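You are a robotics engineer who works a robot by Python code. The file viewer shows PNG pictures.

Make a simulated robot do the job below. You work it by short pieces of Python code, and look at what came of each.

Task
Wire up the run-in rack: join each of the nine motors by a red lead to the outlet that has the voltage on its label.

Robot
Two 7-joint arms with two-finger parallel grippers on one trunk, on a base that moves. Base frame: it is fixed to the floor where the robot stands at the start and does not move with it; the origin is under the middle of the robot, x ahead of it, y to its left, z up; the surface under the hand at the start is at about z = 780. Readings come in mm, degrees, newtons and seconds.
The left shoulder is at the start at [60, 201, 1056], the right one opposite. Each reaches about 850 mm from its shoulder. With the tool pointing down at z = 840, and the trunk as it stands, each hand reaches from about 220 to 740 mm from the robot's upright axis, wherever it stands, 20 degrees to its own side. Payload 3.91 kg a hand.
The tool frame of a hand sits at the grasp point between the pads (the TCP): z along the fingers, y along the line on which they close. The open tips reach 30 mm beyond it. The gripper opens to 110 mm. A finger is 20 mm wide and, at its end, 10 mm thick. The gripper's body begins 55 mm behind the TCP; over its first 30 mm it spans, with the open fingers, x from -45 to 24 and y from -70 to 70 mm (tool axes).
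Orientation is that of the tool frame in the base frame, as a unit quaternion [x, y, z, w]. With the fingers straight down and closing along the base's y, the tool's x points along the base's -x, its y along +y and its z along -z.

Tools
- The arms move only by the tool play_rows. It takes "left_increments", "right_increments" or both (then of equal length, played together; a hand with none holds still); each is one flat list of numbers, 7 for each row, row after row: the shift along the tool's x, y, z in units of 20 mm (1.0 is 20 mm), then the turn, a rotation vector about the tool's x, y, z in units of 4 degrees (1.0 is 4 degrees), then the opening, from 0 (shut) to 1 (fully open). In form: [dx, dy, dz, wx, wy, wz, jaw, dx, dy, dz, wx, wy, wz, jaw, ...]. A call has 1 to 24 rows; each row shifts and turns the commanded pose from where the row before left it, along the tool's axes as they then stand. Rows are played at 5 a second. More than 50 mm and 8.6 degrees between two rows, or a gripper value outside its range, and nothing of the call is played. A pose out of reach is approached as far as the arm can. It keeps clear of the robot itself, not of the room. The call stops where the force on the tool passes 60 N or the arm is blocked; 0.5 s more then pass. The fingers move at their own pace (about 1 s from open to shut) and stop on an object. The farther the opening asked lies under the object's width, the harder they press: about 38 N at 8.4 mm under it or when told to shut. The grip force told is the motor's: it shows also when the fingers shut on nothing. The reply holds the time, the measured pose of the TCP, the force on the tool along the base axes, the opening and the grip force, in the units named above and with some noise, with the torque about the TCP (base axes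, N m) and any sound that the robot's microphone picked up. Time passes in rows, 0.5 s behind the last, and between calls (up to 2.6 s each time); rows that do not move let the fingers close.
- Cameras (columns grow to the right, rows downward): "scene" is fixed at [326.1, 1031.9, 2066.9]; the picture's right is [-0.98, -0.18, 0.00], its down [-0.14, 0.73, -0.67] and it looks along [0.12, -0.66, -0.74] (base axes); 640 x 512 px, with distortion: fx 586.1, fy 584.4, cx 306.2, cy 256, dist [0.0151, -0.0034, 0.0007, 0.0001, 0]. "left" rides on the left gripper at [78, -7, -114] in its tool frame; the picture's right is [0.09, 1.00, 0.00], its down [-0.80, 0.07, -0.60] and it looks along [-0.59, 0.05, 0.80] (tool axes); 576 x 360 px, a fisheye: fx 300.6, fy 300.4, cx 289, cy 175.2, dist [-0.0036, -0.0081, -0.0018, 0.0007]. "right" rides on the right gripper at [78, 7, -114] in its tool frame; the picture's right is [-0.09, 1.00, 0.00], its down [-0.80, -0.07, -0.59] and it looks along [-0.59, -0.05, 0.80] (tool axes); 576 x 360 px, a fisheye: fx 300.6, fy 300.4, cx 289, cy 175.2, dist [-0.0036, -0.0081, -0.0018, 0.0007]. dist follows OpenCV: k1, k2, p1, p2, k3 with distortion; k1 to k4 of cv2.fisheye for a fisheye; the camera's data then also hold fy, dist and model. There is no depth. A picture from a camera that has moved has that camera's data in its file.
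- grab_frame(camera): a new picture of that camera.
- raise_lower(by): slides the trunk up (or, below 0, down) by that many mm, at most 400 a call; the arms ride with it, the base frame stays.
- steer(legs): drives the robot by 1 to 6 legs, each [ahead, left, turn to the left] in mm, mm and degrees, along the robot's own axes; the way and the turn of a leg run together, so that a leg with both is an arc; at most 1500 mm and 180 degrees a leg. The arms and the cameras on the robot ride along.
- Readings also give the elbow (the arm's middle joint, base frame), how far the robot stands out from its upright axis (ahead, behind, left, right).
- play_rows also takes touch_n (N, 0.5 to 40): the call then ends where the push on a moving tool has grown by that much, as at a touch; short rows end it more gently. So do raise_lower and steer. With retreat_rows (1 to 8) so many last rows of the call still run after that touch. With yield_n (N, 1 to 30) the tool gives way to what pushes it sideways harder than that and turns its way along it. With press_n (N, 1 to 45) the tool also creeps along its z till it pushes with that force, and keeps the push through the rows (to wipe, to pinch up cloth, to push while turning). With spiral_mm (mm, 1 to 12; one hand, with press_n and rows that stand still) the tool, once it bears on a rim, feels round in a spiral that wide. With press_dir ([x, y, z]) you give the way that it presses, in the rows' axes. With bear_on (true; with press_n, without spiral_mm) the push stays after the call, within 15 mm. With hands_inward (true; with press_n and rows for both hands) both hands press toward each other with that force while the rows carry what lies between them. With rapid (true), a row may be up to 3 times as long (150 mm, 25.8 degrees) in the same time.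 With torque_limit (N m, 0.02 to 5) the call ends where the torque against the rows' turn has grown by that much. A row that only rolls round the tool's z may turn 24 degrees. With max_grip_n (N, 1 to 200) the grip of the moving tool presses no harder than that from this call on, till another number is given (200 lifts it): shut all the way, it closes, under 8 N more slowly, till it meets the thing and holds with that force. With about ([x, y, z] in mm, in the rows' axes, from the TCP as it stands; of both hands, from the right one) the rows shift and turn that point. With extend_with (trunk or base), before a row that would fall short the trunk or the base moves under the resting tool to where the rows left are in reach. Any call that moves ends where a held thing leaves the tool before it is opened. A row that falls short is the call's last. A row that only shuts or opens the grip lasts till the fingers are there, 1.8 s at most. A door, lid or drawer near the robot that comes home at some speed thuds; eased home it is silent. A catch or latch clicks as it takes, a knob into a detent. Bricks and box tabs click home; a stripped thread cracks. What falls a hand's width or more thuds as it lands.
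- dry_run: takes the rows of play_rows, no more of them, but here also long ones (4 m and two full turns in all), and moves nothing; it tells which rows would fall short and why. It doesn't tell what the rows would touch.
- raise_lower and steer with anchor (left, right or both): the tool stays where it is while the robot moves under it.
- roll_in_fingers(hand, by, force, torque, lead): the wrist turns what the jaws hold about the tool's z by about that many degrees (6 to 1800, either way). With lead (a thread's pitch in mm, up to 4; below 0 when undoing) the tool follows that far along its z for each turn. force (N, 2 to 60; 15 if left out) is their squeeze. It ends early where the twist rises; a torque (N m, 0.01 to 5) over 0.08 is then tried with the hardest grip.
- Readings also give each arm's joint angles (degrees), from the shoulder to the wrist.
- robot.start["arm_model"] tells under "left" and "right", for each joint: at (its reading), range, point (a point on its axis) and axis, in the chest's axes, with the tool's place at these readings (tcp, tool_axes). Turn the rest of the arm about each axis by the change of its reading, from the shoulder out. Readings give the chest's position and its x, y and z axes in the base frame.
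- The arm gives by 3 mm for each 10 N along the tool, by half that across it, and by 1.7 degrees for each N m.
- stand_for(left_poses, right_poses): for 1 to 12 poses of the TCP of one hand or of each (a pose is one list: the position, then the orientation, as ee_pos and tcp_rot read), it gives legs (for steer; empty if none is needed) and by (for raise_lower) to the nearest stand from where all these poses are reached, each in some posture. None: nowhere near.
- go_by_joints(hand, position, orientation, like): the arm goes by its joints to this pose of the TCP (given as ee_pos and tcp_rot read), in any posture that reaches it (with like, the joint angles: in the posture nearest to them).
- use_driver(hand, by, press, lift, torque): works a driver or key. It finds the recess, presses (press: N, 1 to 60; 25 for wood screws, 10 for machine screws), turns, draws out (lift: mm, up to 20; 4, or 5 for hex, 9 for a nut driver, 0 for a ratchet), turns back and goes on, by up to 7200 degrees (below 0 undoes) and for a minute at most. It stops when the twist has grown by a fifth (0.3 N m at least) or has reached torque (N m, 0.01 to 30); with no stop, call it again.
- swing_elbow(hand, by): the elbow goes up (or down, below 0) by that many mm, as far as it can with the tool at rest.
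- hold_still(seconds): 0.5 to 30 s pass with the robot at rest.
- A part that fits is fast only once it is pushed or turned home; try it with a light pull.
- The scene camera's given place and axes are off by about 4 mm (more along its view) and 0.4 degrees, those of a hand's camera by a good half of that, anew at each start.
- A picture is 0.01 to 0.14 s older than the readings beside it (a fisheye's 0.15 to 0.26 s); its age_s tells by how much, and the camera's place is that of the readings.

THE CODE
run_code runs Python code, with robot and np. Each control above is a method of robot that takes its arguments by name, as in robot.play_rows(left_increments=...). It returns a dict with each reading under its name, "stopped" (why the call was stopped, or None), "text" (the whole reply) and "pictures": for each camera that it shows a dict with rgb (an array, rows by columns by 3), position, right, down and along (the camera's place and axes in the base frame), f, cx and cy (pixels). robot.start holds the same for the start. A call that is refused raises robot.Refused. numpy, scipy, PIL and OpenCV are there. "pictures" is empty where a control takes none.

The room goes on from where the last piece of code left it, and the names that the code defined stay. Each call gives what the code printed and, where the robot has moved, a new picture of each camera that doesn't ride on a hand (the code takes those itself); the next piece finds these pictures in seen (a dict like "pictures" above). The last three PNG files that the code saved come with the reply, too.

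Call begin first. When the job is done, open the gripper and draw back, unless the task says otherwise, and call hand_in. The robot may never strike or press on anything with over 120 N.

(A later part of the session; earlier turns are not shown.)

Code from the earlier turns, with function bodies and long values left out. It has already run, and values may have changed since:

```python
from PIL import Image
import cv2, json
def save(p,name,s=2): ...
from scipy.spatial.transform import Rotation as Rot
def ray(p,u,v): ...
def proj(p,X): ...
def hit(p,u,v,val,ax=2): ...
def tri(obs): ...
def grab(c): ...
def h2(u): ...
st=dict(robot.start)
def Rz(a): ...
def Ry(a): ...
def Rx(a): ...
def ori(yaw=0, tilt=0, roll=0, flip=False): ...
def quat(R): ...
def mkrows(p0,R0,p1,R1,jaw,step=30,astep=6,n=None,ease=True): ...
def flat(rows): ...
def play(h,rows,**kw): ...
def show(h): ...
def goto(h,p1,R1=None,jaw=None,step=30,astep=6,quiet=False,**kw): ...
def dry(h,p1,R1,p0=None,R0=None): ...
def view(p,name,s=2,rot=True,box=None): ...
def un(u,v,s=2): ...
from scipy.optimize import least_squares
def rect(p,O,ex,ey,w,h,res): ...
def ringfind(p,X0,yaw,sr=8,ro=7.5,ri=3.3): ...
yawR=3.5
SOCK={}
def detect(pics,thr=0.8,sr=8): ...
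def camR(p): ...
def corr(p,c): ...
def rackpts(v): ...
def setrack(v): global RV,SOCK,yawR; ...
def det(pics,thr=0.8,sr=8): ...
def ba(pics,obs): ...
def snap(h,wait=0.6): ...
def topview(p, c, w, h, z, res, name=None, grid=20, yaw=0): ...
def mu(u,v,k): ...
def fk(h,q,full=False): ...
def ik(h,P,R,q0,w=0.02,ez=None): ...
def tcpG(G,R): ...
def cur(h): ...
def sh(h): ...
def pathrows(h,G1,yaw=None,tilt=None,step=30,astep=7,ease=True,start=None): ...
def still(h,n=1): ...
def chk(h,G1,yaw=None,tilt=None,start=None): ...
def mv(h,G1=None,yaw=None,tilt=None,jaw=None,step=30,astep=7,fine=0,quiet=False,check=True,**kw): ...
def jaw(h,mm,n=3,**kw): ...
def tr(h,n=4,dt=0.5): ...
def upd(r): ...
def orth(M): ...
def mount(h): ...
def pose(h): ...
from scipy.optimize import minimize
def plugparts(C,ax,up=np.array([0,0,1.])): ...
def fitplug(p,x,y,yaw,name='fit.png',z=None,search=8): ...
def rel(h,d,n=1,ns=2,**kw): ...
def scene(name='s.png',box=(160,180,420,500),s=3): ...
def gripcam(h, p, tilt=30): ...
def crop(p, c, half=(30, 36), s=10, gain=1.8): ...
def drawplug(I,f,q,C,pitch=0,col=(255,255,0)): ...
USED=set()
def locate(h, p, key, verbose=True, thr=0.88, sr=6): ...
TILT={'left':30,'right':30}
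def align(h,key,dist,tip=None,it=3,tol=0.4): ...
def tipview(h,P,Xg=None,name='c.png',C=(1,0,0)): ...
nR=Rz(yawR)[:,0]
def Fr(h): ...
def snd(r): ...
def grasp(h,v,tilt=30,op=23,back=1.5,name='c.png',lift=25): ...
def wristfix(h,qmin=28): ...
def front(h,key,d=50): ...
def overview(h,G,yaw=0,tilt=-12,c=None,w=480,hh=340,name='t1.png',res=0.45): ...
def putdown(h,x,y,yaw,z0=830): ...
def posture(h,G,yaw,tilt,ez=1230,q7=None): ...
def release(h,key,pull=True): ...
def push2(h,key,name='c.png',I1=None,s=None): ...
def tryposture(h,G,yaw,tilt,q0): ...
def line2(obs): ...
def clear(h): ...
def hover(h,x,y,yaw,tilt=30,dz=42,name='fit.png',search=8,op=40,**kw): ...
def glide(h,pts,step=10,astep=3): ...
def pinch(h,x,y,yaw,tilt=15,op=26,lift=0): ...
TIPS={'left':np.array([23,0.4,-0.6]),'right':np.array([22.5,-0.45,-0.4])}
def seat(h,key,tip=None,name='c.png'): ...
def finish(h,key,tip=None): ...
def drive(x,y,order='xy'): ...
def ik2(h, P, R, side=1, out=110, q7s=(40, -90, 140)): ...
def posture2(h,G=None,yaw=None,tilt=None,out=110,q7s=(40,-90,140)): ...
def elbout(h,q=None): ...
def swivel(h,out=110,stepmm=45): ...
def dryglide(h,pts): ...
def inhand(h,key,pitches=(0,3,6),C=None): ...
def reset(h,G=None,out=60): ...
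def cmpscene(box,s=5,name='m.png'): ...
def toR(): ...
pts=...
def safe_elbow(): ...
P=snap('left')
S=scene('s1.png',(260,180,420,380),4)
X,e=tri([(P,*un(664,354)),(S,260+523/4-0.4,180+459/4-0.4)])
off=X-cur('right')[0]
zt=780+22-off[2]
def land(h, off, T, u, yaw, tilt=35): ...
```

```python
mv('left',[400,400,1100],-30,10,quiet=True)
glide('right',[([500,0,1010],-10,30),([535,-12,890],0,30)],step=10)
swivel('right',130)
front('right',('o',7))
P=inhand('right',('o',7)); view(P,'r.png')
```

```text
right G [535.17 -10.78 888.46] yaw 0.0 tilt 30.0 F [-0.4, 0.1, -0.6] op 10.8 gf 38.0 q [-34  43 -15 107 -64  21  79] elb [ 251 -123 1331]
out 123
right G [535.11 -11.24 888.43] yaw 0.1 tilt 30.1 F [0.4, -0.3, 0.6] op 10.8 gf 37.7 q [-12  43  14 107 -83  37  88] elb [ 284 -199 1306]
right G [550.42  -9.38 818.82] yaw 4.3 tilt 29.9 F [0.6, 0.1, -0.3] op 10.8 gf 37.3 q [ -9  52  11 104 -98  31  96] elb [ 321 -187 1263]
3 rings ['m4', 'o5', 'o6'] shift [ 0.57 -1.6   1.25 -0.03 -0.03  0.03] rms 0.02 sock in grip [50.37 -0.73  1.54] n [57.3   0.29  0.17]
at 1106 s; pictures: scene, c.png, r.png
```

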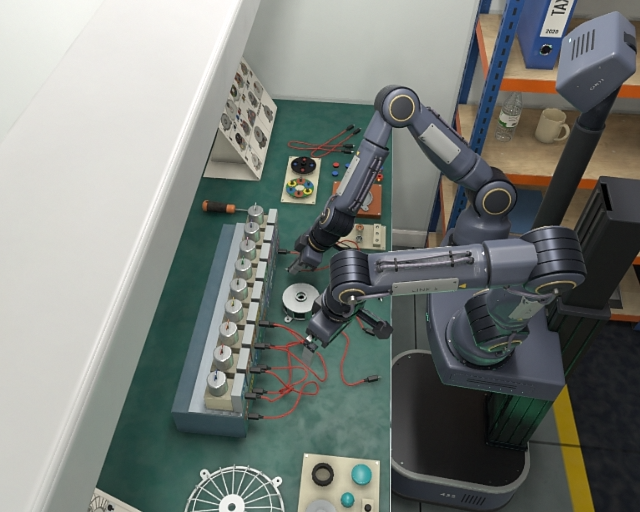

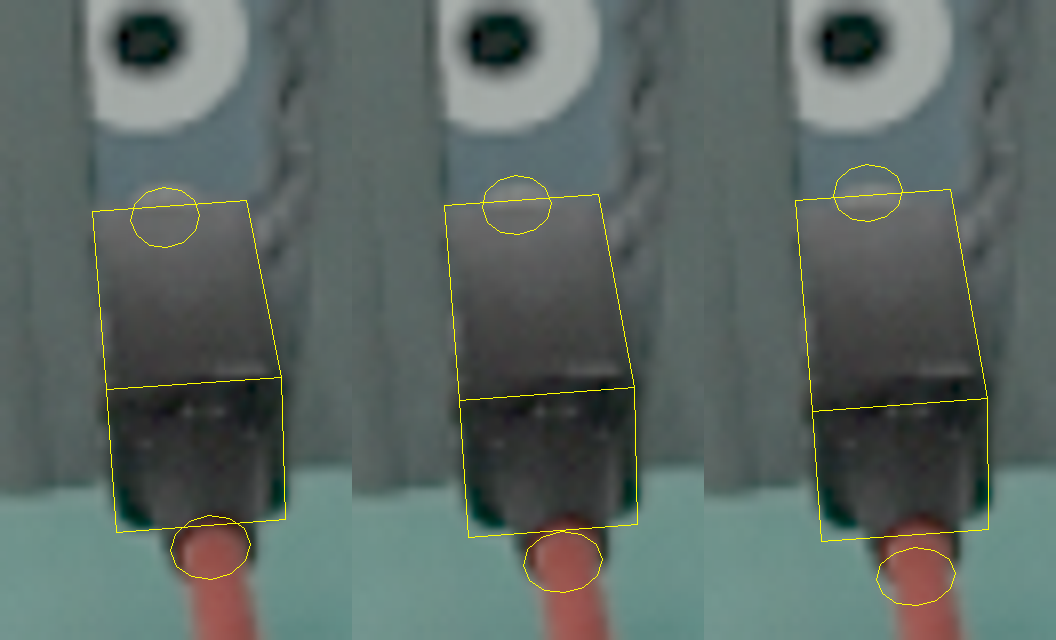

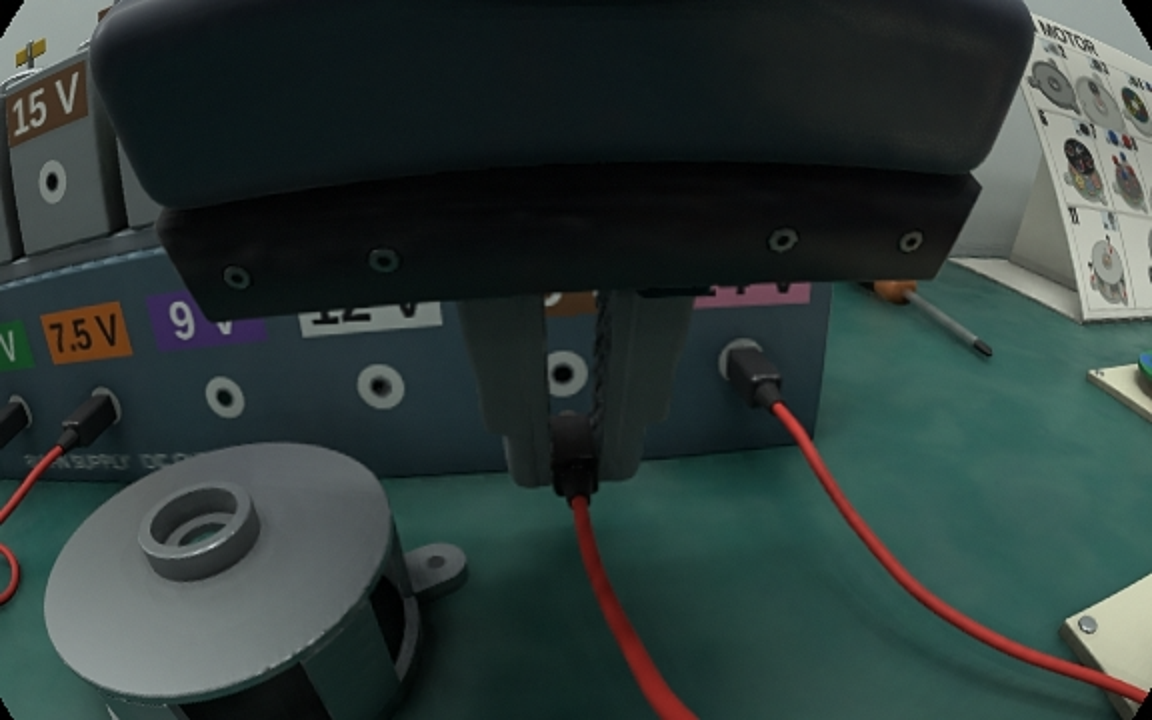

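```python
def ownring(h,p,key,sr=5):
    q=gripcam(h,p,TILT[h]); M=camR(q)@camR(p).T
    ex=Rz(yawR)@np.array([0,-1.,0]); ey=np.array([0,0,-1.]); res=0.25
    im,X=rect(p,SOCK[key],ex,ey,2*(sr+11),2*(sr+11),res); g=im.astype(np.float32).mean(2)
    o=q['position']; D=(X-p['position'])@M.T
    at=lambda x:o+D*((x-o[0])/D[...,0])[...,None]
    y0=TIPS[h][1]
    m=(np.abs(at(-24)[...,1]-y0)<4.4)&(np.abs(at(6)[...,1]-y0)<4.4)&(at(14)[...,2]>7.2)&(at(24)[...,2]>4.2)
    if m.sum()<600: return None,0
    a=(np.arange(g.shape[0])-(g.shape[0]-1)/2)*res; A,B=np.meshgrid(a,a); A=A[m];B=B[m]; gv=g[m]-g[m].mean(); gv/=np.linalg.norm(gv)
    sg=lambda x:1/(1+np.exp(-x/0.35))
    def sc(v):
        r=np.hypot(A-v[0],B-v[1]); F=np.stack([sg(3.5-r),sg(r-8.75)],1); F-=F.mean(0)
        c=np.linalg.lstsq(F,gv,rcond=None)[0]
        return -np.linalg.norm(F@c) if (c<0).all() else 0
    v0=min([(x,y) for x in np.arange(-sr,sr+.1,1) for y in np.arange(-sr,sr+.1,1)],key=sc)
    s=minimize(sc,v0,method='Nelder-Mead',options=dict(initial_simplex=np.array(v0)+np.array([[0,0],[.5,0],[0,.5]]),xatol=0.02))
    return SOCK[key]+s.x[0]*ex+s.x[1]*ey,-s.fun
def locate(h,p,key,verbose=True,thr=0.88,sr=6):
    obs=[]
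    for k,X0 in SOCK.items():
        uv=proj(p,X0)
        if k in USED or k==key or not(12<uv[0]<564 and 10<uv[1]<350) or np.linalg.norm(X0-p['position'])>340: continue
        X,s,_=ringfind(p,X0,yawR,sr,ro=8.7,ri=3.7)
        if s>thr: obs.append((k,proj(p,X),s))
    Pv=SOCK[key]; q=gripcam(h,p,TILT[h]); M=camR(q)@camR(p).T
    if (q['position']+M@(Pv-p['position']))[0]>31.5:
        X,s=ownring(h,p,key)
        if s>0.93: obs.append((key,proj(p,X),s))
    def tf(x,X): return Pv+x[:3]+Rot.from_rotvec(np.radians(x[3:])).as_matrix()@(X-Pv)
    def res(x): return np.concatenate([(proj(p,tf(x,SOCK[k]))-uv)/(0.2 if k!=key else 0.3) for k,uv,s in obs]+[(x[:3]-BIAS[h])/1.0,x[3:]/0.2])
    s=least_squares(res,np.zeros(6),loss='soft_l1')
    Xw=tf(s.x,Pv)
    Xg=q['position']+M@(Xw-p['position'])
    if verbose: print([k[0]+str(k[1]) for k,_,_ in obs],'shift',s.x[:3],'res',(0.2*s.fun[:-6]).round(2),'sock in grip',Xg)
    LAST[h]=len(obs)
    return Xg,M.T
BIAS={'left':np.array([0,-0.3,0.5]),'right':np.array([1.3,-1.1,1.2])}; LAST={}
locate('right',P,('o',7))
finish('right',('o',7),np.array([23.5,-0.55,-0.2]))
mv('right',[500,-20,1000],0,15,quiet=True)
P=overview('right',[385,40,1060],0,-14,c=[420,40],w=560)
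```

```text
['m4', 'o5', 'o6', 'o7'] shift [ 0.69 -1.57  1.2 ] res [-0.02  0.   -0.01  0.01  0.01 -0.02  0.03  0.02] sock in grip [50.5  -0.72  1.49]
['o5', 'o6'] shift [ 0.81 -1.51  1.78] res [-0.09 -0.01  0.07  0.  ] sock in grip [28.06  0.22 -0.91]
STOPPED: stopped in row 9 (right hand): the force on the tool changed by as much as was asked; the commanded pose now l
in1 [19.39 -0.48 -0.67] [ 0.55  0.66 -4.  ] []
STOPPED: stopped in row 10 (right hand): the force on the tool changed by as much as was asked; the commanded pose now 
in2 [14.05 -0.5  -0.36] [-2.72 -0.18 -2.4 ] ['heard: snap']
pull [14.27 -0.41 -0.59] [ 1.97  2.05 -4.4 ] []
[] []
right G [ 386.09   40.85 1058.56] yaw -0.2 tilt -14.0 F [0.2, -0.1, -0.2] op 110.1 gf 0.0 q [-12  37  35  83 -23  91  54] elb [ 259 -213 1322]
at 1129 s; pictures: scene, c.png, t1.png
```

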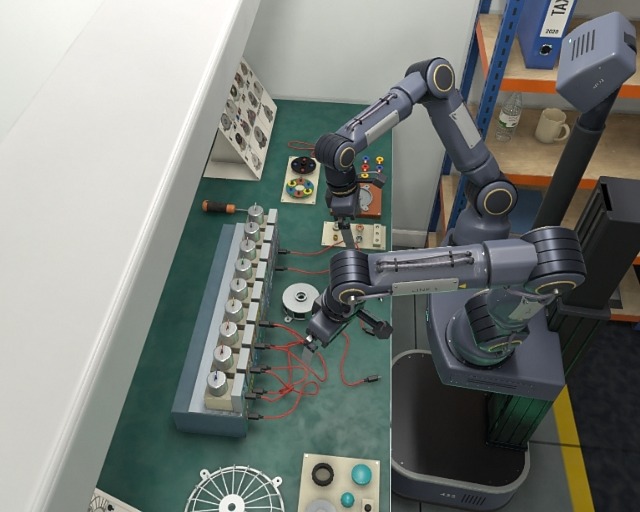

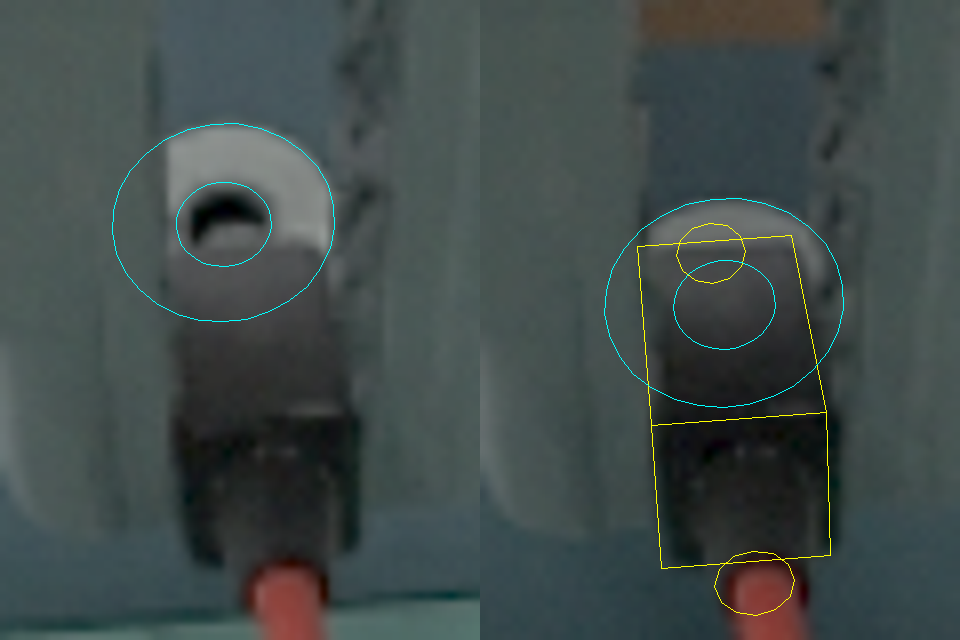

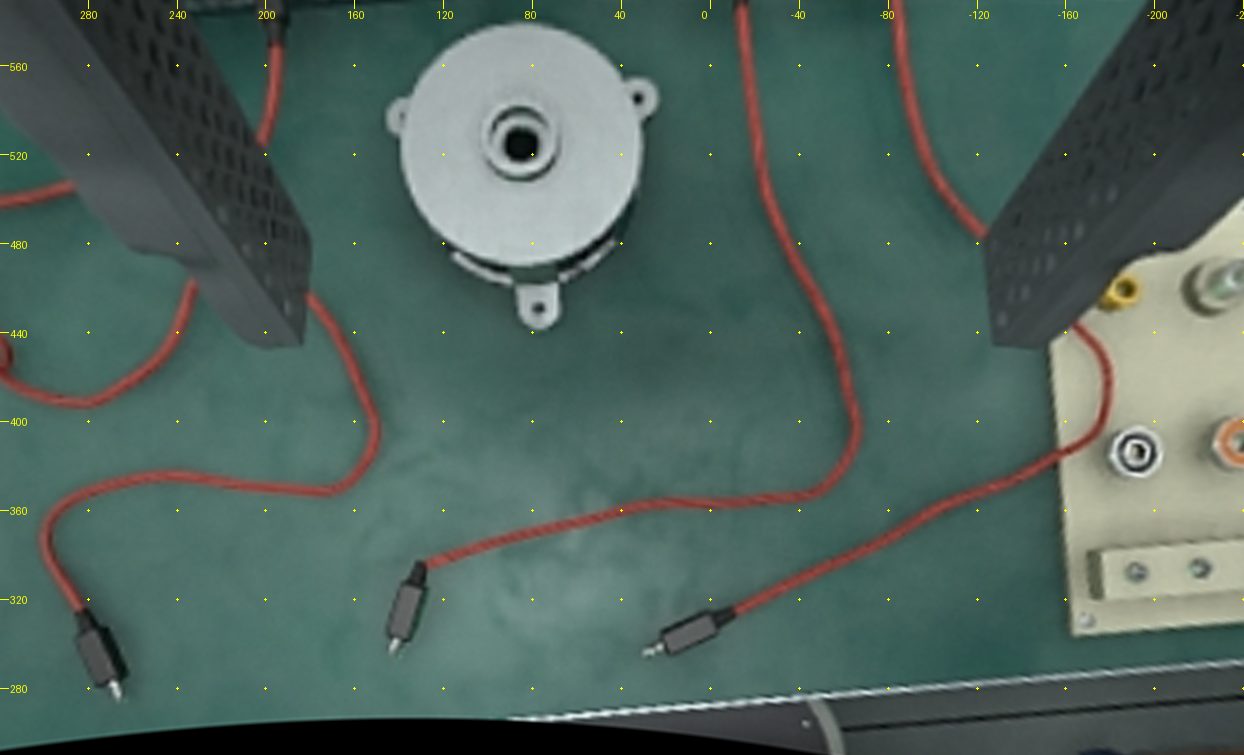

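```python
mv('right',[500,-120,1140],0,10,quiet=True); swivel('right',0)
toR()
mv('right',[520,-600,1000],-90,15,jaw=40,quiet=True); safe_elbow()
print(chk('right',[470,-602,900],-178,30))
mv('right',[470,-602,900],-178,30); safe_elbow()
v,P,im=hover('right',470,-602,-178)
```

```text
out 6
right G [ 499.74 -118.72 1141.83] yaw 0.3 tilt 9.6 F [-0.7, 0.1, 0.1] op 110.1 gf 0.0 q [-52  25 -48  76  -2  79   7] elb [ 152 -159 1382]
base [67.8, -227.3, 0.4] [550.0, 287.0, 389.0, 299.0] []
every row is in reach
right G [ 469.93 -601.63  901.27] yaw -178.1 tilt 30.0 F [0.2, 0.4, -0.2] op 40.1 gf 0.0 q [-22  65 -79  83  27  85 131] elb [ 414 -367 1232]
right G [ 463.6  -600.79  828.02] yaw -178.0 tilt 30.2 F [-0.1, -0.6, -0.3] op 40.1 gf 0.0 q [-18  70 -73  85  31  77 131] elb [ 432 -376 1194]
plug [ 470.14 -599.78 -179.65] score 408
at 1152 s; pictures: scene, fit.png
```

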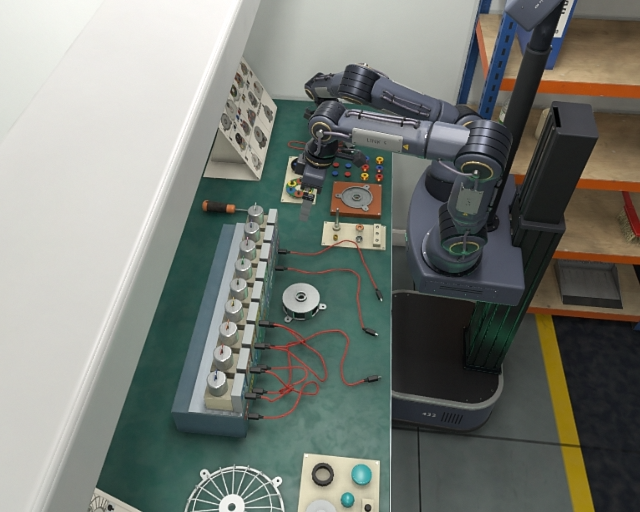

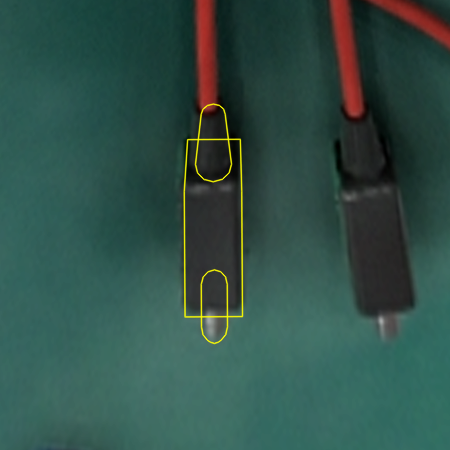

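```python
t=chk('right',[v[0]+1,v[1],786],v[2],30); assert 'every' in t,t
P=grasp('right',v,back=1.5)
glide('right',[([510,-625,890],-165,30),([580,-660,980],-120,33),([620,-680,1060],-70,40)],step=9,astep=4); safe_elbow()
mv('left',[480,-270,940],-75,22)
view(snap('left'),'l1.png',3,box=(130,60,400,240))
```

```text
STOPPED: stopped in row 7 (right hand): the force on the tool changed by as much as was asked; the commanded pose now l
touch z 785.4 opening 10.9
right G [ 620.09 -681.48 1061.04] yaw -70.2 tilt 39.7 F [0.0, 0.2, -0.3] op 10.9 gf 37.5 q [-37  44 -74  83  -9  44  56] elb [ 316 -378 1335]
left G [ 479.73 -269.91  940.31] yaw -75.0 tilt 22.0 F [1.0, 1.4, -0.2] op 109.2 gf 0.1 q [ -6  36  31 109 -32  38 -20] elb [ 324   49 1320]
at 1174 s; pictures: scene, c.png, l1.png
```

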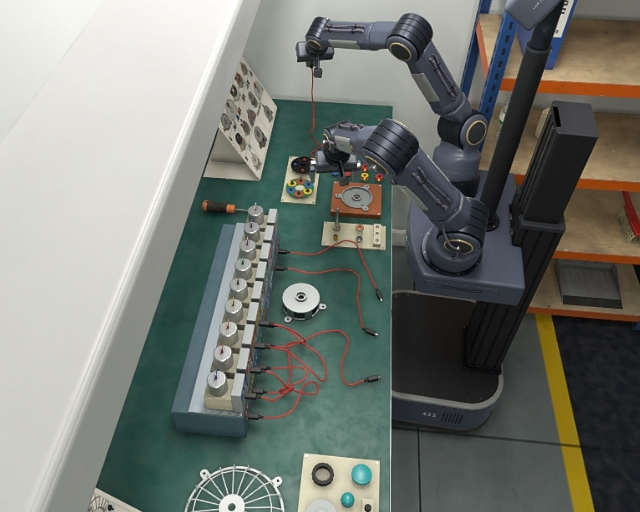

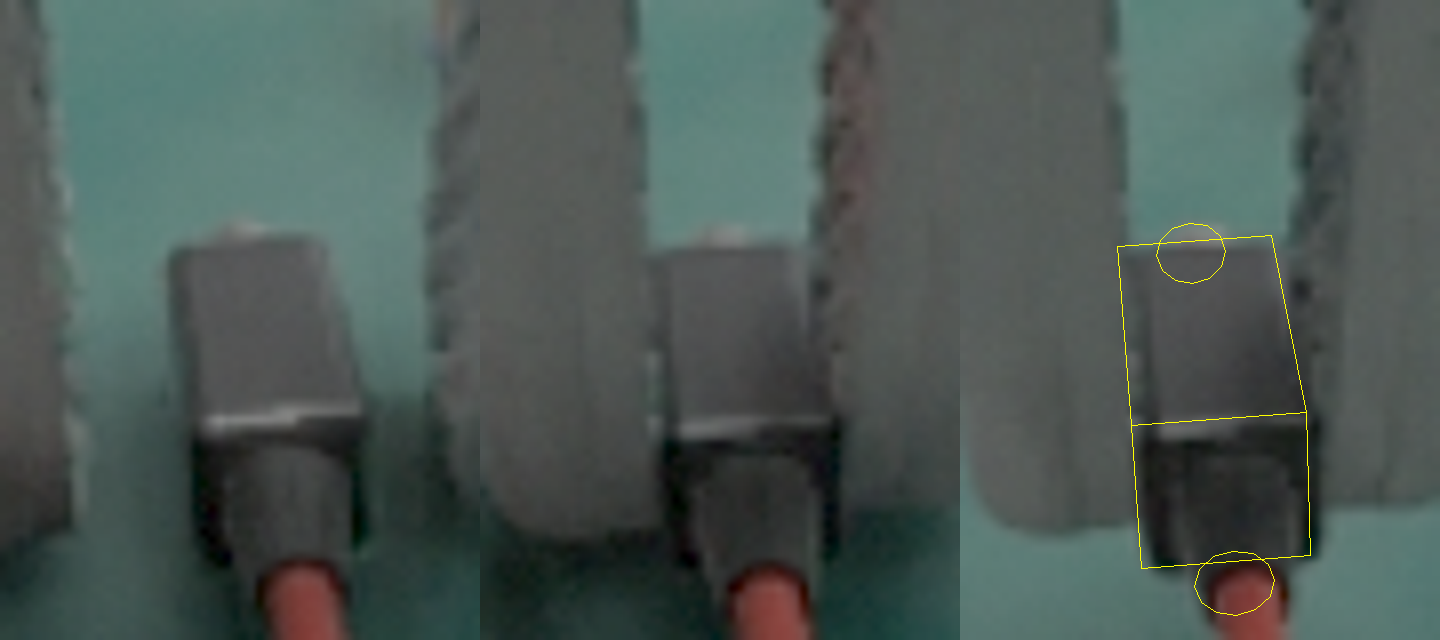

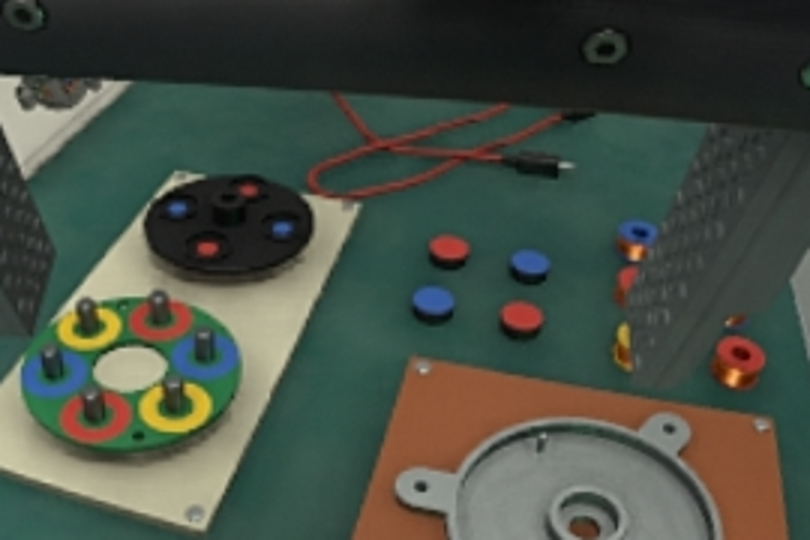

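```python
mv('left',[480,-280,930],-75,32,quiet=True)
ims=[]
for p in [([620,-675,1130],-55,44),([620,-670,1190],-45,48),([630,-665,1250],-40,50),([640,-655,1310],-35,52)]:
    glide('right',[p],step=7,astep=4); safe_elbow()
    a=np.rot90(snap('left')['rgb'],2)[140:260,200:400]; ims.append(cv2.resize(np.ascontiguousarray(a),None,fx=3,fy=3,interpolation=cv2.INTER_CUBIC))
Image.fromarray(np.vstack([np.hstack(ims[:2]),np.hstack(ims[2:])])).save('m.png')
```

```text
right G [ 620.01 -673.72 1128.99] yaw -55.0 tilt 44.0 F [0.2, 0.0, 0.1] op 10.9 gf 38.0 q [-47  32 -77  86 -16  40  45] elb [ 258 -400 1372]
right G [ 619.71 -670.52 1191.21] yaw -45.2 tilt 48.5 F [0.1, 0.1, 0.0] op 10.9 gf 37.7 q [-56  24 -81  85 -22  40  37] elb [ 204 -428 1388]
right G [ 631.33 -665.08 1249.66] yaw -39.6 tilt 50.0 F [0.3, -0.3, -0.1] op 10.9 gf 38.3 q [-57  20 -79  76 -20  46  28] elb [ 195 -445 1390]
right G [ 639.37 -654.96 1311.24] yaw -35.0 tilt 52.0 F [-0.2, 0.2, -0.4] op 10.9 gf 38.2 q [-54  19 -74  65 -18  53  21] elb [ 194 -454 1385]
at 1187 s; pictures: scene, m.png
```

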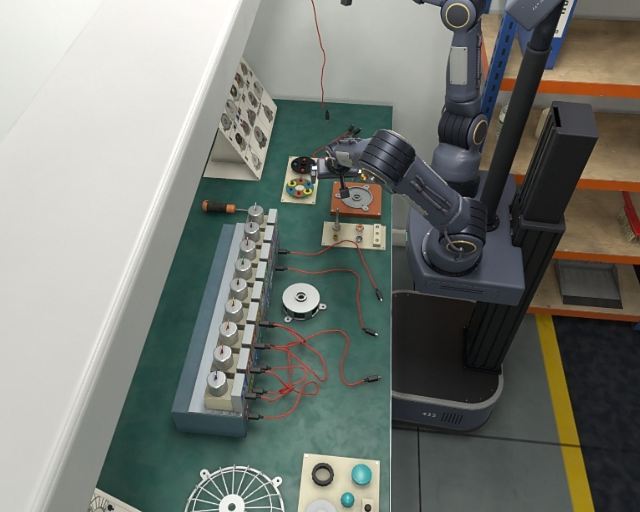

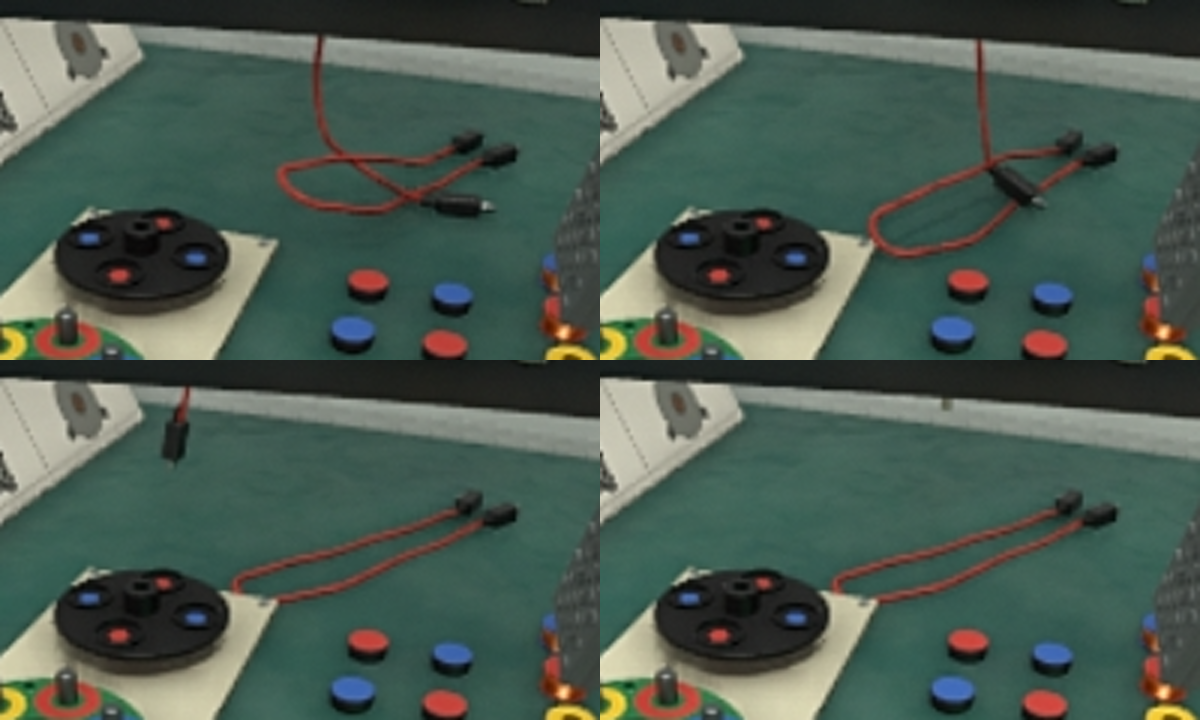

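```python
mv('left',[450,50,1100],-20,10,quiet=True)
glide('right',[([645,-640,1345],-32,52)],step=10); safe_elbow()
drive(62,-90,'yx')
glide('right',[([560,-400,1350],-15,52)],step=12)
drive(0,80)
mv('right',[365,190,1290],-15,35,step=10,astep=4)
mv('left',[340,430,930],-95,35,jaw=110)
upd(robot.hold_still(seconds=4))
P=snap('left'); S=scene('s1.png',(260,220,420,420),4); view(P,'l.png')
```

```text
right G [ 646.21 -639.4  1346.78] yaw -31.9 tilt 51.8 F [0.3, 0.6, -0.4] op 10.9 gf 37.5 q [-49  20 -69  56 -14  60  16] elb [ 207 -459 1383]
base [65.1, -89.4, 0.3] [585.0, 287.0, 368.0, 437.0] []
right G [ 560.39 -398.4  1349.19] yaw -15.3 tilt 51.8 F [-0.4, 0.4, -0.3] op 10.9 gf 37.8 q [-92 -11 -58  76 -60  76  35] elb [ 131 -466 1347]
base [-0.0, 82.4, 0.3] [502.0, 287.0, 369.0, 453.0] []
right G [ 364.2   189.76 1291.55] yaw -15.1 tilt 35.3 F [-0.3, -0.1, -0.1] op 10.9 gf 38.0 q [-90  38 -42  55 -20  95  62] elb [  59  -15 1376]
left G [339.94 430.38 930.35] yaw -94.9 tilt 35.1 F [-0.7, -0.8, -0.1] op 109.2 gf 0.0 q [  36   19   -3  101   11   72 -139] elb [ 148  454 1332]
at 1222 s; pictures: scene, s1.png, l.png
```

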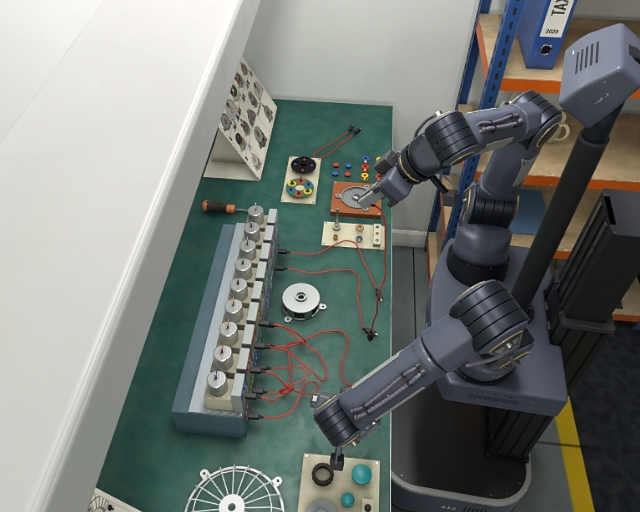

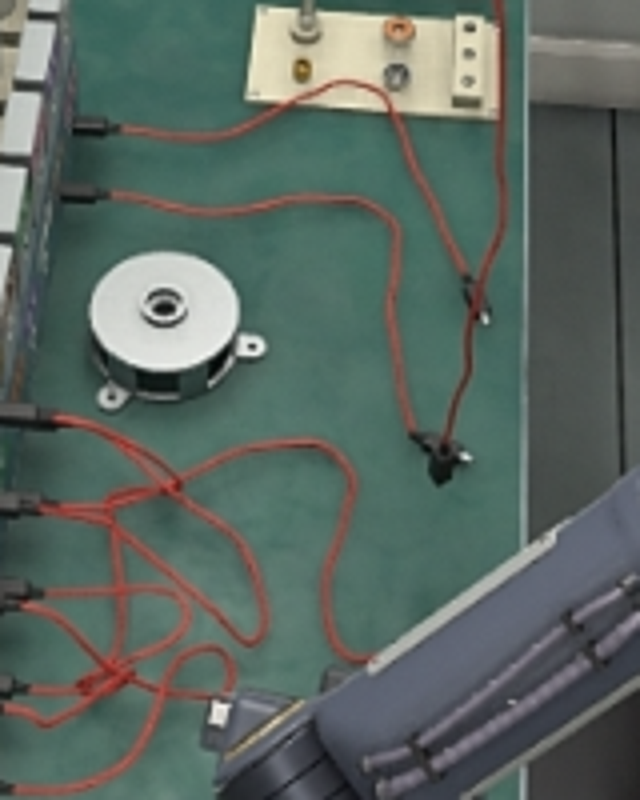

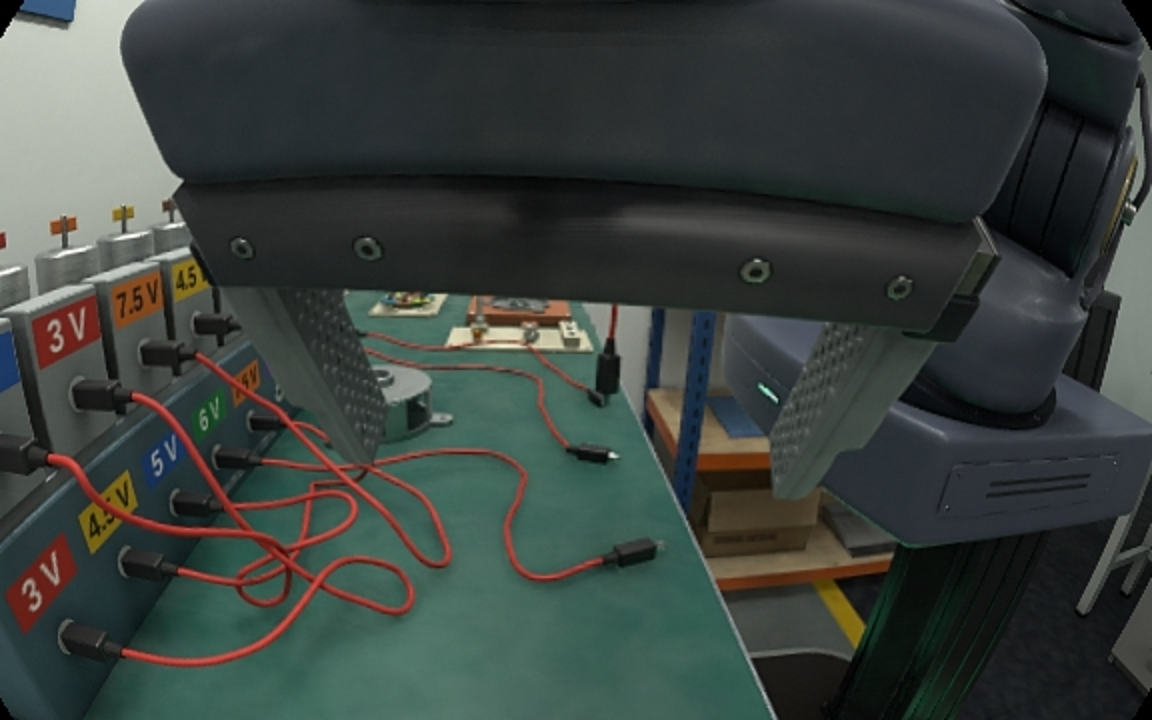

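```python
X,e=tri([(P,*un(608,372)),(S,260+441/4-0.4,220+470/4-0.4)]); print(X,e)
off=X-cur('right')[0]; print(off)
land('right',off,[303,205],[0.9,-0.42],-15)
view(snap('left'),'l.png',3,box=(130,20,400,200))
mv('left',[400,480,1100],-30,10,quiet=True)
glide('right',[([505,100,1010],-10,30),([540,60,890],0,30)],step=10)
swivel('right',130)
mv('right',SOCK['o',6]-nR*46+[0,0,12],yawR,30,step=10)
P=snap('right'); view(P,'r.png')
```

```text
[316.97 217.84 882.55] [3.55, 3.55]
[ -47.42   28.01 -409.  ]
right G [ 329.08  186.21 1245.52] yaw -15.2 tilt 34.9 F [-0.3, -0.2, -0.8] op 10.9 gf 37.6 q [-97  34 -42  70 -22  89  70] elb [  36  -42 1379]
right G [ 457.45  127.41 1120.43] yaw -14.7 tilt 31.3 F [-0.4, 0.3, -0.3] op 10.9 gf 39.0 q [-79  36 -43  86 -20  62  62] elb [  97  -34 1380]
right G [540.34  60.66 888.83] yaw -0.2 tilt 29.6 F [-0.6, -0.2, -0.2] op 10.9 gf 38.2 q [-51  51 -34 103 -22  16  48] elb [ 227   -1 1327]
out 123
right G [540.23  60.29 888.03] yaw -0.3 tilt 29.4 F [0.2, -0.3, -0.7] op 10.9 gf 37.9 q [-15  46  16 103 -80  40  87] elb [ 297 -139 1295]
right G [548.77  54.8  831.44] yaw 4.6 tilt 30.2 F [-0.6, 0.5, -1.4] op 10.9 gf 37.5 q [-12  52  12 103 -94  33  94] elb [ 321 -132 1269]
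at 1251 s; pictures: scene, l.png, r.png
```

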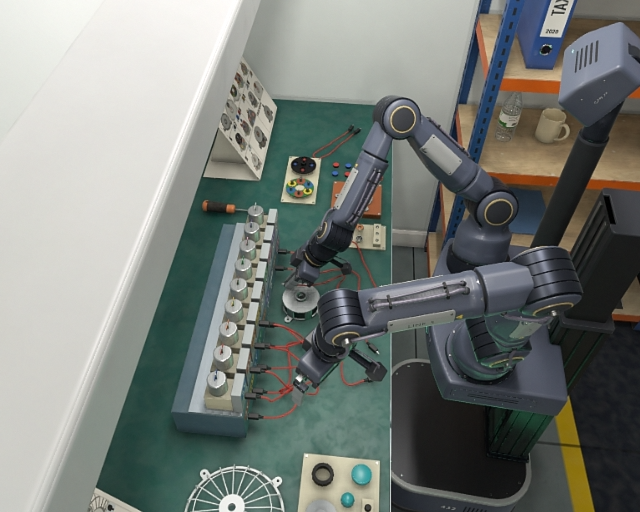

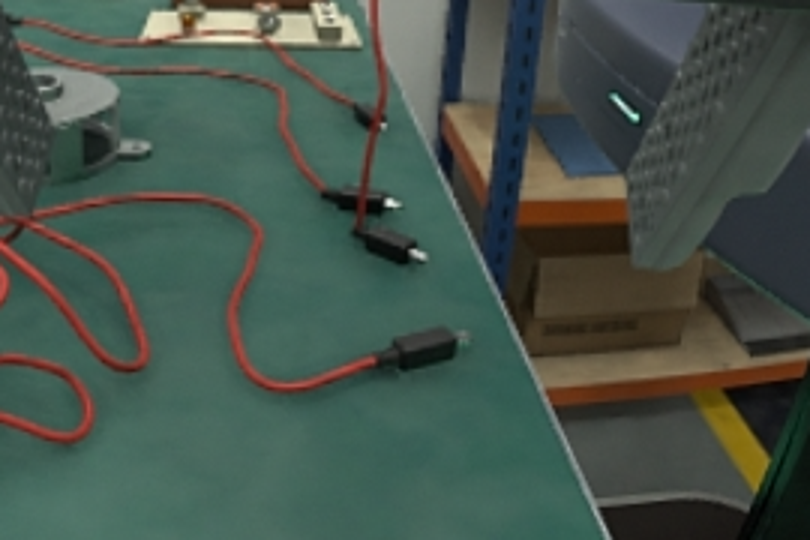

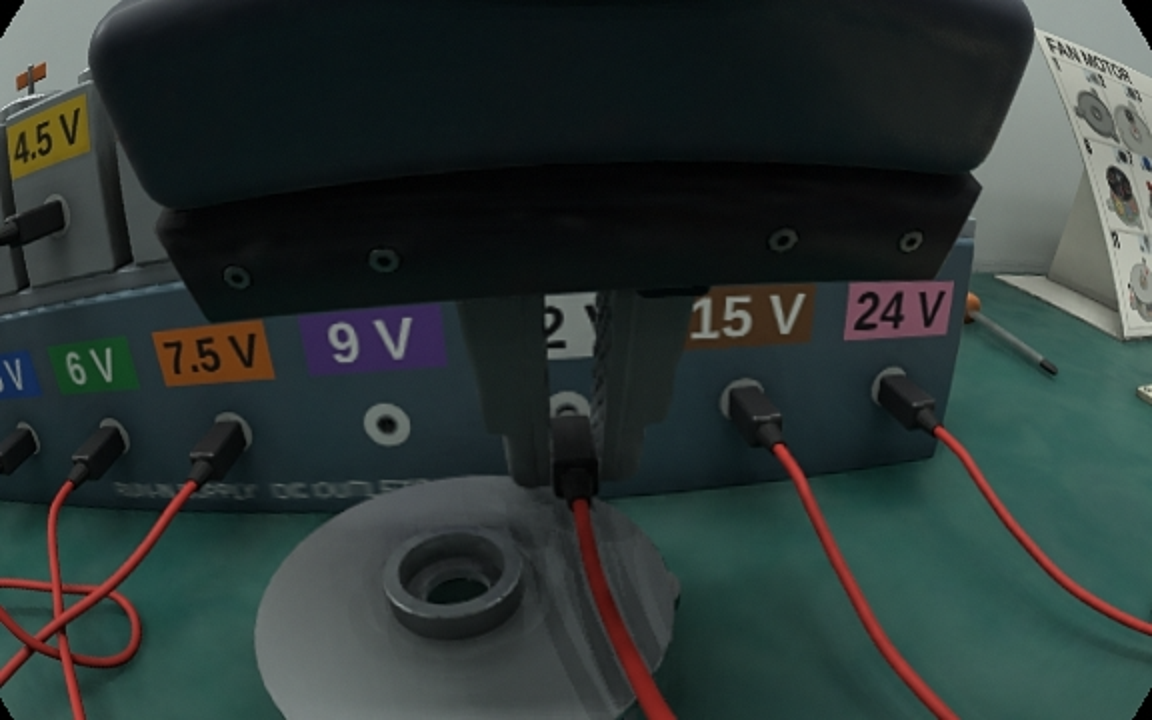

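```python
def maskfit(g,m,res,sr,hole=True):
    a=(np.arange(g.shape[0])-(g.shape[0]-1)/2)*res; A,B=np.meshgrid(a,a); A=A[m];B=B[m]; gv=g[m]-g[m].mean(); gv/=np.linalg.norm(gv)
    sg=lambda x:1/(1+np.exp(-x/0.35))
    def sc(v):
        r=np.hypot(A-v[0],B-v[1]); F=sg(8.75-r); F=F-F.mean(); n=np.linalg.norm(F)
        return -(F@gv)/n if n>1 else 0
    v0=min([(x,y) for x in np.arange(-sr,sr+.1,1) for y in np.arange(-sr,sr+.1,1)],key=sc)
    s=minimize(sc,v0,method='Nelder-Mead',options=dict(initial_simplex=np.array(v0)+np.array([[0,0],[.5,0],[0,.5]]),xatol=0.02))
    return s.x,-s.fun
def usedring(p,key,X0,sr=3):
    ex=Rz(yawR)@np.array([0,-1.,0]); ey=np.array([0,0,-1.]); n=Rz(yawR)[:,0]; res=0.25
    for it in range(2):
        im,X=rect(p,X0,ex,ey,28,28,res); g=im.astype(np.float32)[...,1]; N=g.shape[0]; o=p['position']
        Pts=np.array([X0-n*a+ex*b+ey*c for a in(0,25) for b in(-6.6,6.6) for c in(-6.6,6.6)])
        Q=o+(Pts-o)*(((X0-o)@n)/((Pts-o)@n))[:,None]; uv=np.stack([(Q-X0)@ex,(Q-X0)@ey],1)/res+(N-1)/2
        M=np.ones((N,N),np.uint8); cv2.fillConvexPoly(M,cv2.convexHull(uv.astype(np.int32)),0)
        red=im[...,0].astype(int)-im[...,1]>25; M[cv2.dilate(red.astype(np.uint8),np.ones((7,7)))>0]=0
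        if M.sum()<1500: return None,0
        v,s=maskfit(g,M>0,res,sr if it==0 else 1); X0=X0+v[0]*ex+v[1]*ey
    return X0,s
def locate(h,p,key,verbose=True,thr=0.88,sr=6):
    obs=[]
    for k,X0 in SOCK.items():
        uv=proj(p,X0); dist=np.linalg.norm(X0-p['position'])
        if k==key or not(12<uv[0]<564 and 10<uv[1]<350) or dist>340: continue
        if k in USED:
            if dist>270: continue
            X,s=usedring(p,k,X0+BIAS[h])
            if s>0.93: obs.append((k,proj(p,X),0.35))
        else:
            X,s,_=ringfind(p,X0,yawR,sr,ro=8.7,ri=3.7)
            if s>thr: obs.append((k,proj(p,X),0.2))
    Pv=SOCK[key]; q=gripcam(h,p,TILT[h]); M=camR(q)@camR(p).T
    Xn=q['position']+M@(Pv+BIAS[h]-p['position'])
    if Xn[0]+Xn[2]/0.58>31.5:
        X,s=ownring(h,p,key)
        if s>0.93: obs.append((key,proj(p,X),0.3))
    def tf(x,X): return Pv+x[:3]+Rot.from_rotvec(np.radians(x[3:])).as_matrix()@(X-Pv)
    def res(x): return np.concatenate([(proj(p,tf(x,SOCK[k]))-uv)/s for k,uv,s in obs]+[(x[:3]-BIAS[h])/1.0,x[3:]/0.2])
    s=least_squares(res,np.zeros(6),loss='soft_l1')
    Xw=tf(s.x,Pv); Xg=q['position']+M@(Xw-p['position'])
    if verbose: print([k[0]+str(k[1]) for k,_,_ in obs],'shift',s.x[:3],'res',s.fun[:-6].round(1),'sock in grip',Xg)
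    LAST[h]=(len(obs),Xw)
    return Xg,M.T
locate('right',P,('o',6)); Xw=LAST['right'][1]
rim=[un(*x) for x in [(255,635),(275,565),(322,521),(400,486),(470,476),(668,590),(672,640),(290,705)]]
f=lambda x:[np.linalg.norm(hit(P,u,v,x[2])[:2]-x[:2])-50 for u,v in rim]
s=least_squares(f,[509,83,817]); print(s.x,s.fun,'rel socket',Rz(-yawR)@(s.x-Xw))
P=inhand('right',('o',6))
```

```text
['o5'] shift [ 1.18 -1.58  0.55] res [0.1 0.1] sock in grip [ 47.5   -1.14 -12.31]
[511.56  81.95 817.68] [ 0.06  1.05  0.63  0.01 -1.13 -0.71  1.45 -1.51] rel socket [-82.48  30.96  -1.85]
['o5'] shift [ 1.18 -1.63  0.49] res [0.1 0.1] sock in grip [ 47.49  -1.19 -12.37]
at 1252 s; pictures: scene, c.png
```

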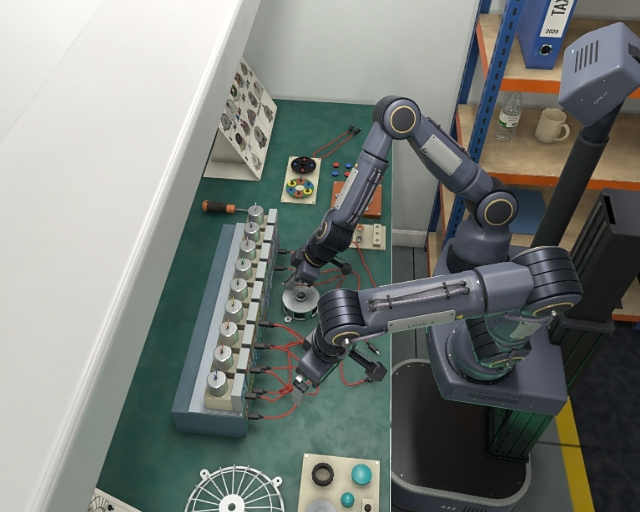

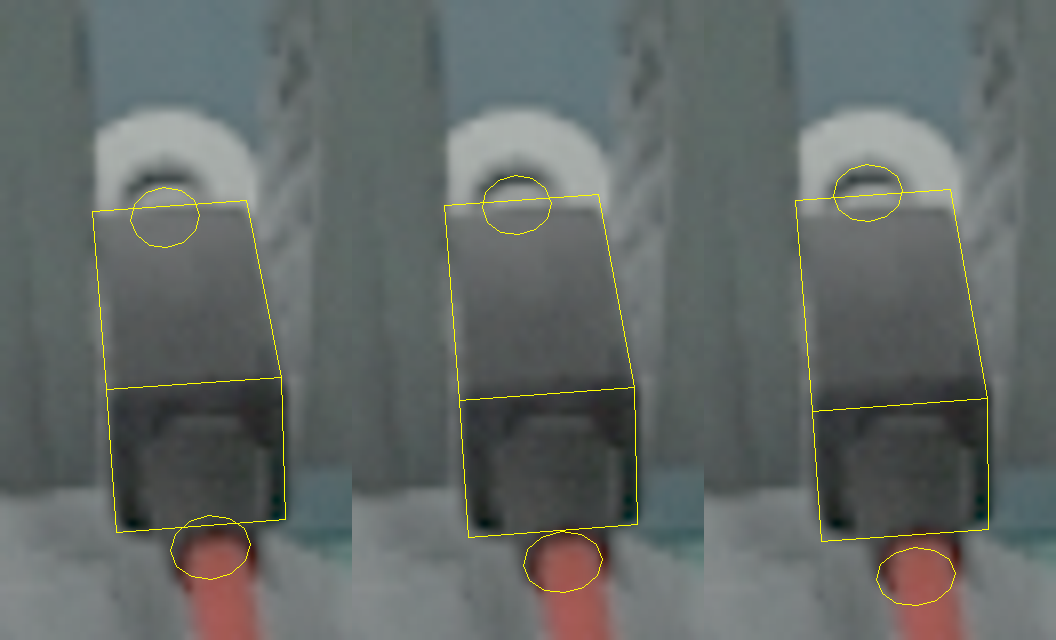

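```python
import inspect
print(cur('right'))
```

```text
(array([548.77,  54.9 , 831.64]), np.float64(4.6395014182054695), np.float64(30.235223023590535))
at 1252 s; pictures: none, as the robot has not moved
```

```python
P=snap('right'); view(P,'a.png')
Xg,M=locate('right',P,('o',6))
tipview('right',P,Xg,'b.png')
```

```text
['o5'] shift [ 1.18 -1.63  0.5 ] res [0.1 0.1] sock in grip [ 47.49  -1.22 -12.36]
at 1253 s; pictures: scene, a.png, b.png
```

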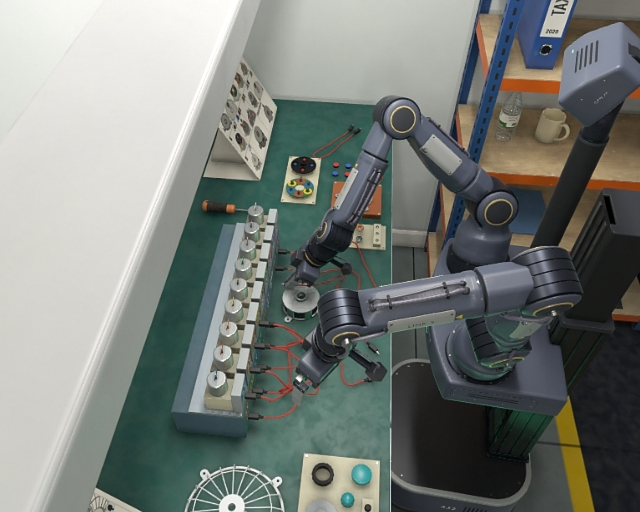

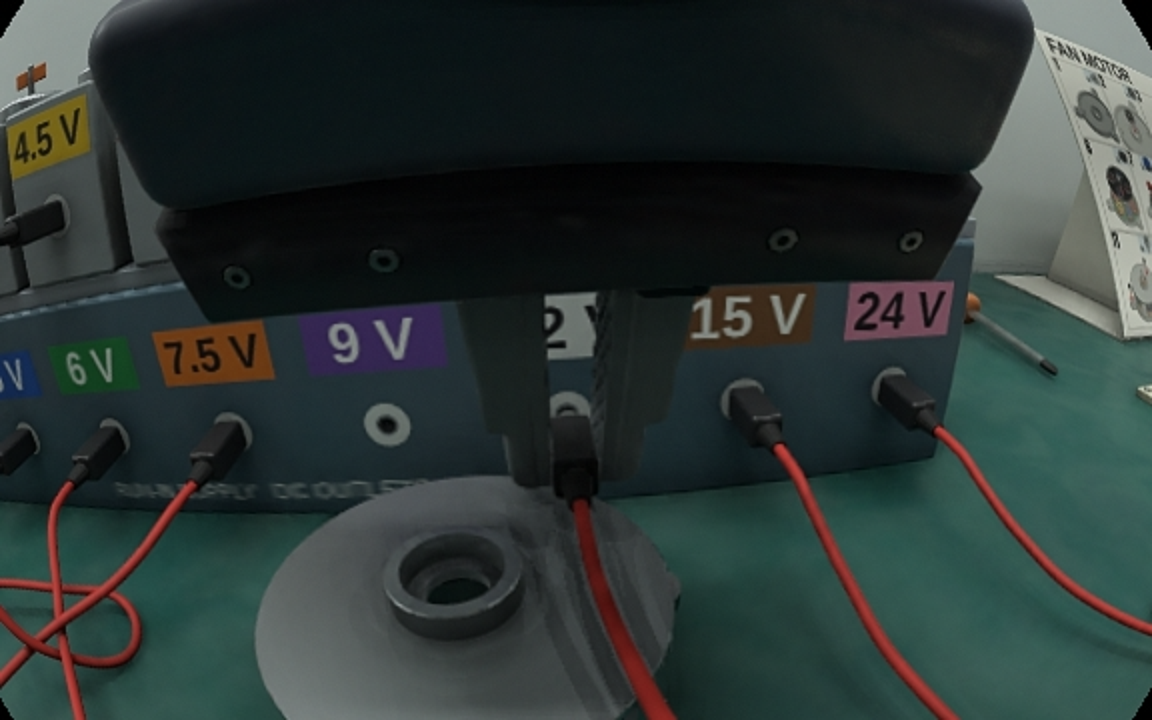

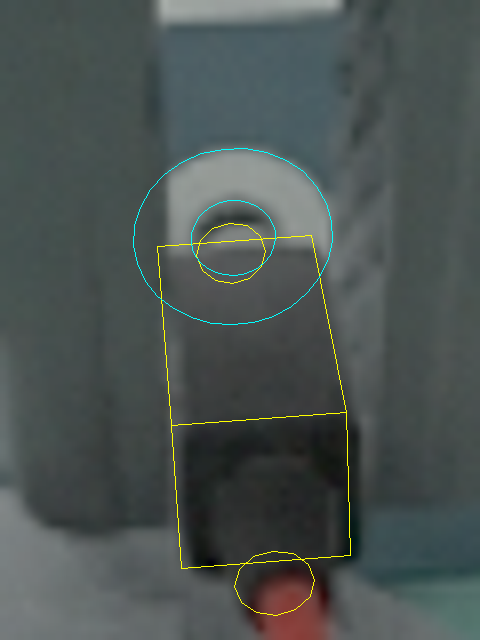

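```python
h='right'; key=('o',6); tip=np.array([23.3,-0.55,-0.2])
for k in [('o',4),('o',7),('o',8),('o',3)]:
    try:
        X,s=usedring(P,k,SOCK[k]+BIAS[h]); print(k,None if X is None else X-SOCK[k],s)
    except Exception as e: print(k,e)
def goto(h,key,target,it=3,tol=0.4,touch=4):
    for i in range(it+1):
        P=snap(h,0.5); Xg,Mi=locate(h,P,key)
        e=Xg-np.array(target)
        if (np.hypot(e[1],e[2])<tol and abs(e[0])<0.7) or i==it: break
        r=rel(h,Mi@e,n=max(1,int(np.linalg.norm(e)/3)+1),ns=1,touch_n=touch)
        if r['stopped']: print('STOP',r['stopped'],Fr(h)); P=snap(h,0.5); Xg,Mi=locate(h,P,key); break
    return P,Xg
P,Xg=goto(h,key,[45,-0.55,-6.0]); print(Fr(h))
I1=tipview(h,P,Xg,None)
P,Xg=goto(h,key,[27,-0.55,-6.0]); print(Fr(h))
I2=tipview(h,P,Xg,None)
Image.fromarray(np.hstack([I1,I2])).save('b.png'); view(P,'a.png')
```

```text
('o', 4) [ 1.29 -0.99  0.34] 0.871658178256444
('o', 7) [ 1.41 -2.43  0.07] 0.8908445095399808
('o', 8) [ 1.42 -2.6   0.05] 0.8116655586405851
('o', 3) [ 1.27 -0.71  0.47] 0.8290638975365021
['o5'] shift [ 1.18 -1.63  0.49] res [0.1 0.1] sock in grip [ 47.48  -1.22 -12.37]
['o5', 'o6'] shift [ 1.14 -1.1   1.51] res [-0.1 -0.1  0.2  0.2] sock in grip [44.72 -0.92 -5.93]
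[ 1.35 -0.71  0.2 ]
['o5', 'o6'] shift [ 1.15 -1.14  1.55] res [-0.1 -0.1  0.2  0.1] sock in grip [44.62 -0.96 -6.  ]
['o5'] shift [ 1.16 -0.86  1.14] res [-0.  0.] sock in grip [25.86 -0.26 -6.03]
['o5'] shift [ 0.9  -0.59  0.89] res [-0.1  0.1] sock in grip [26.72 -0.7  -6.15]
[-0.24 -0.48 -0.3 ]
at 1258 s; pictures: scene, b.png, a.png
```

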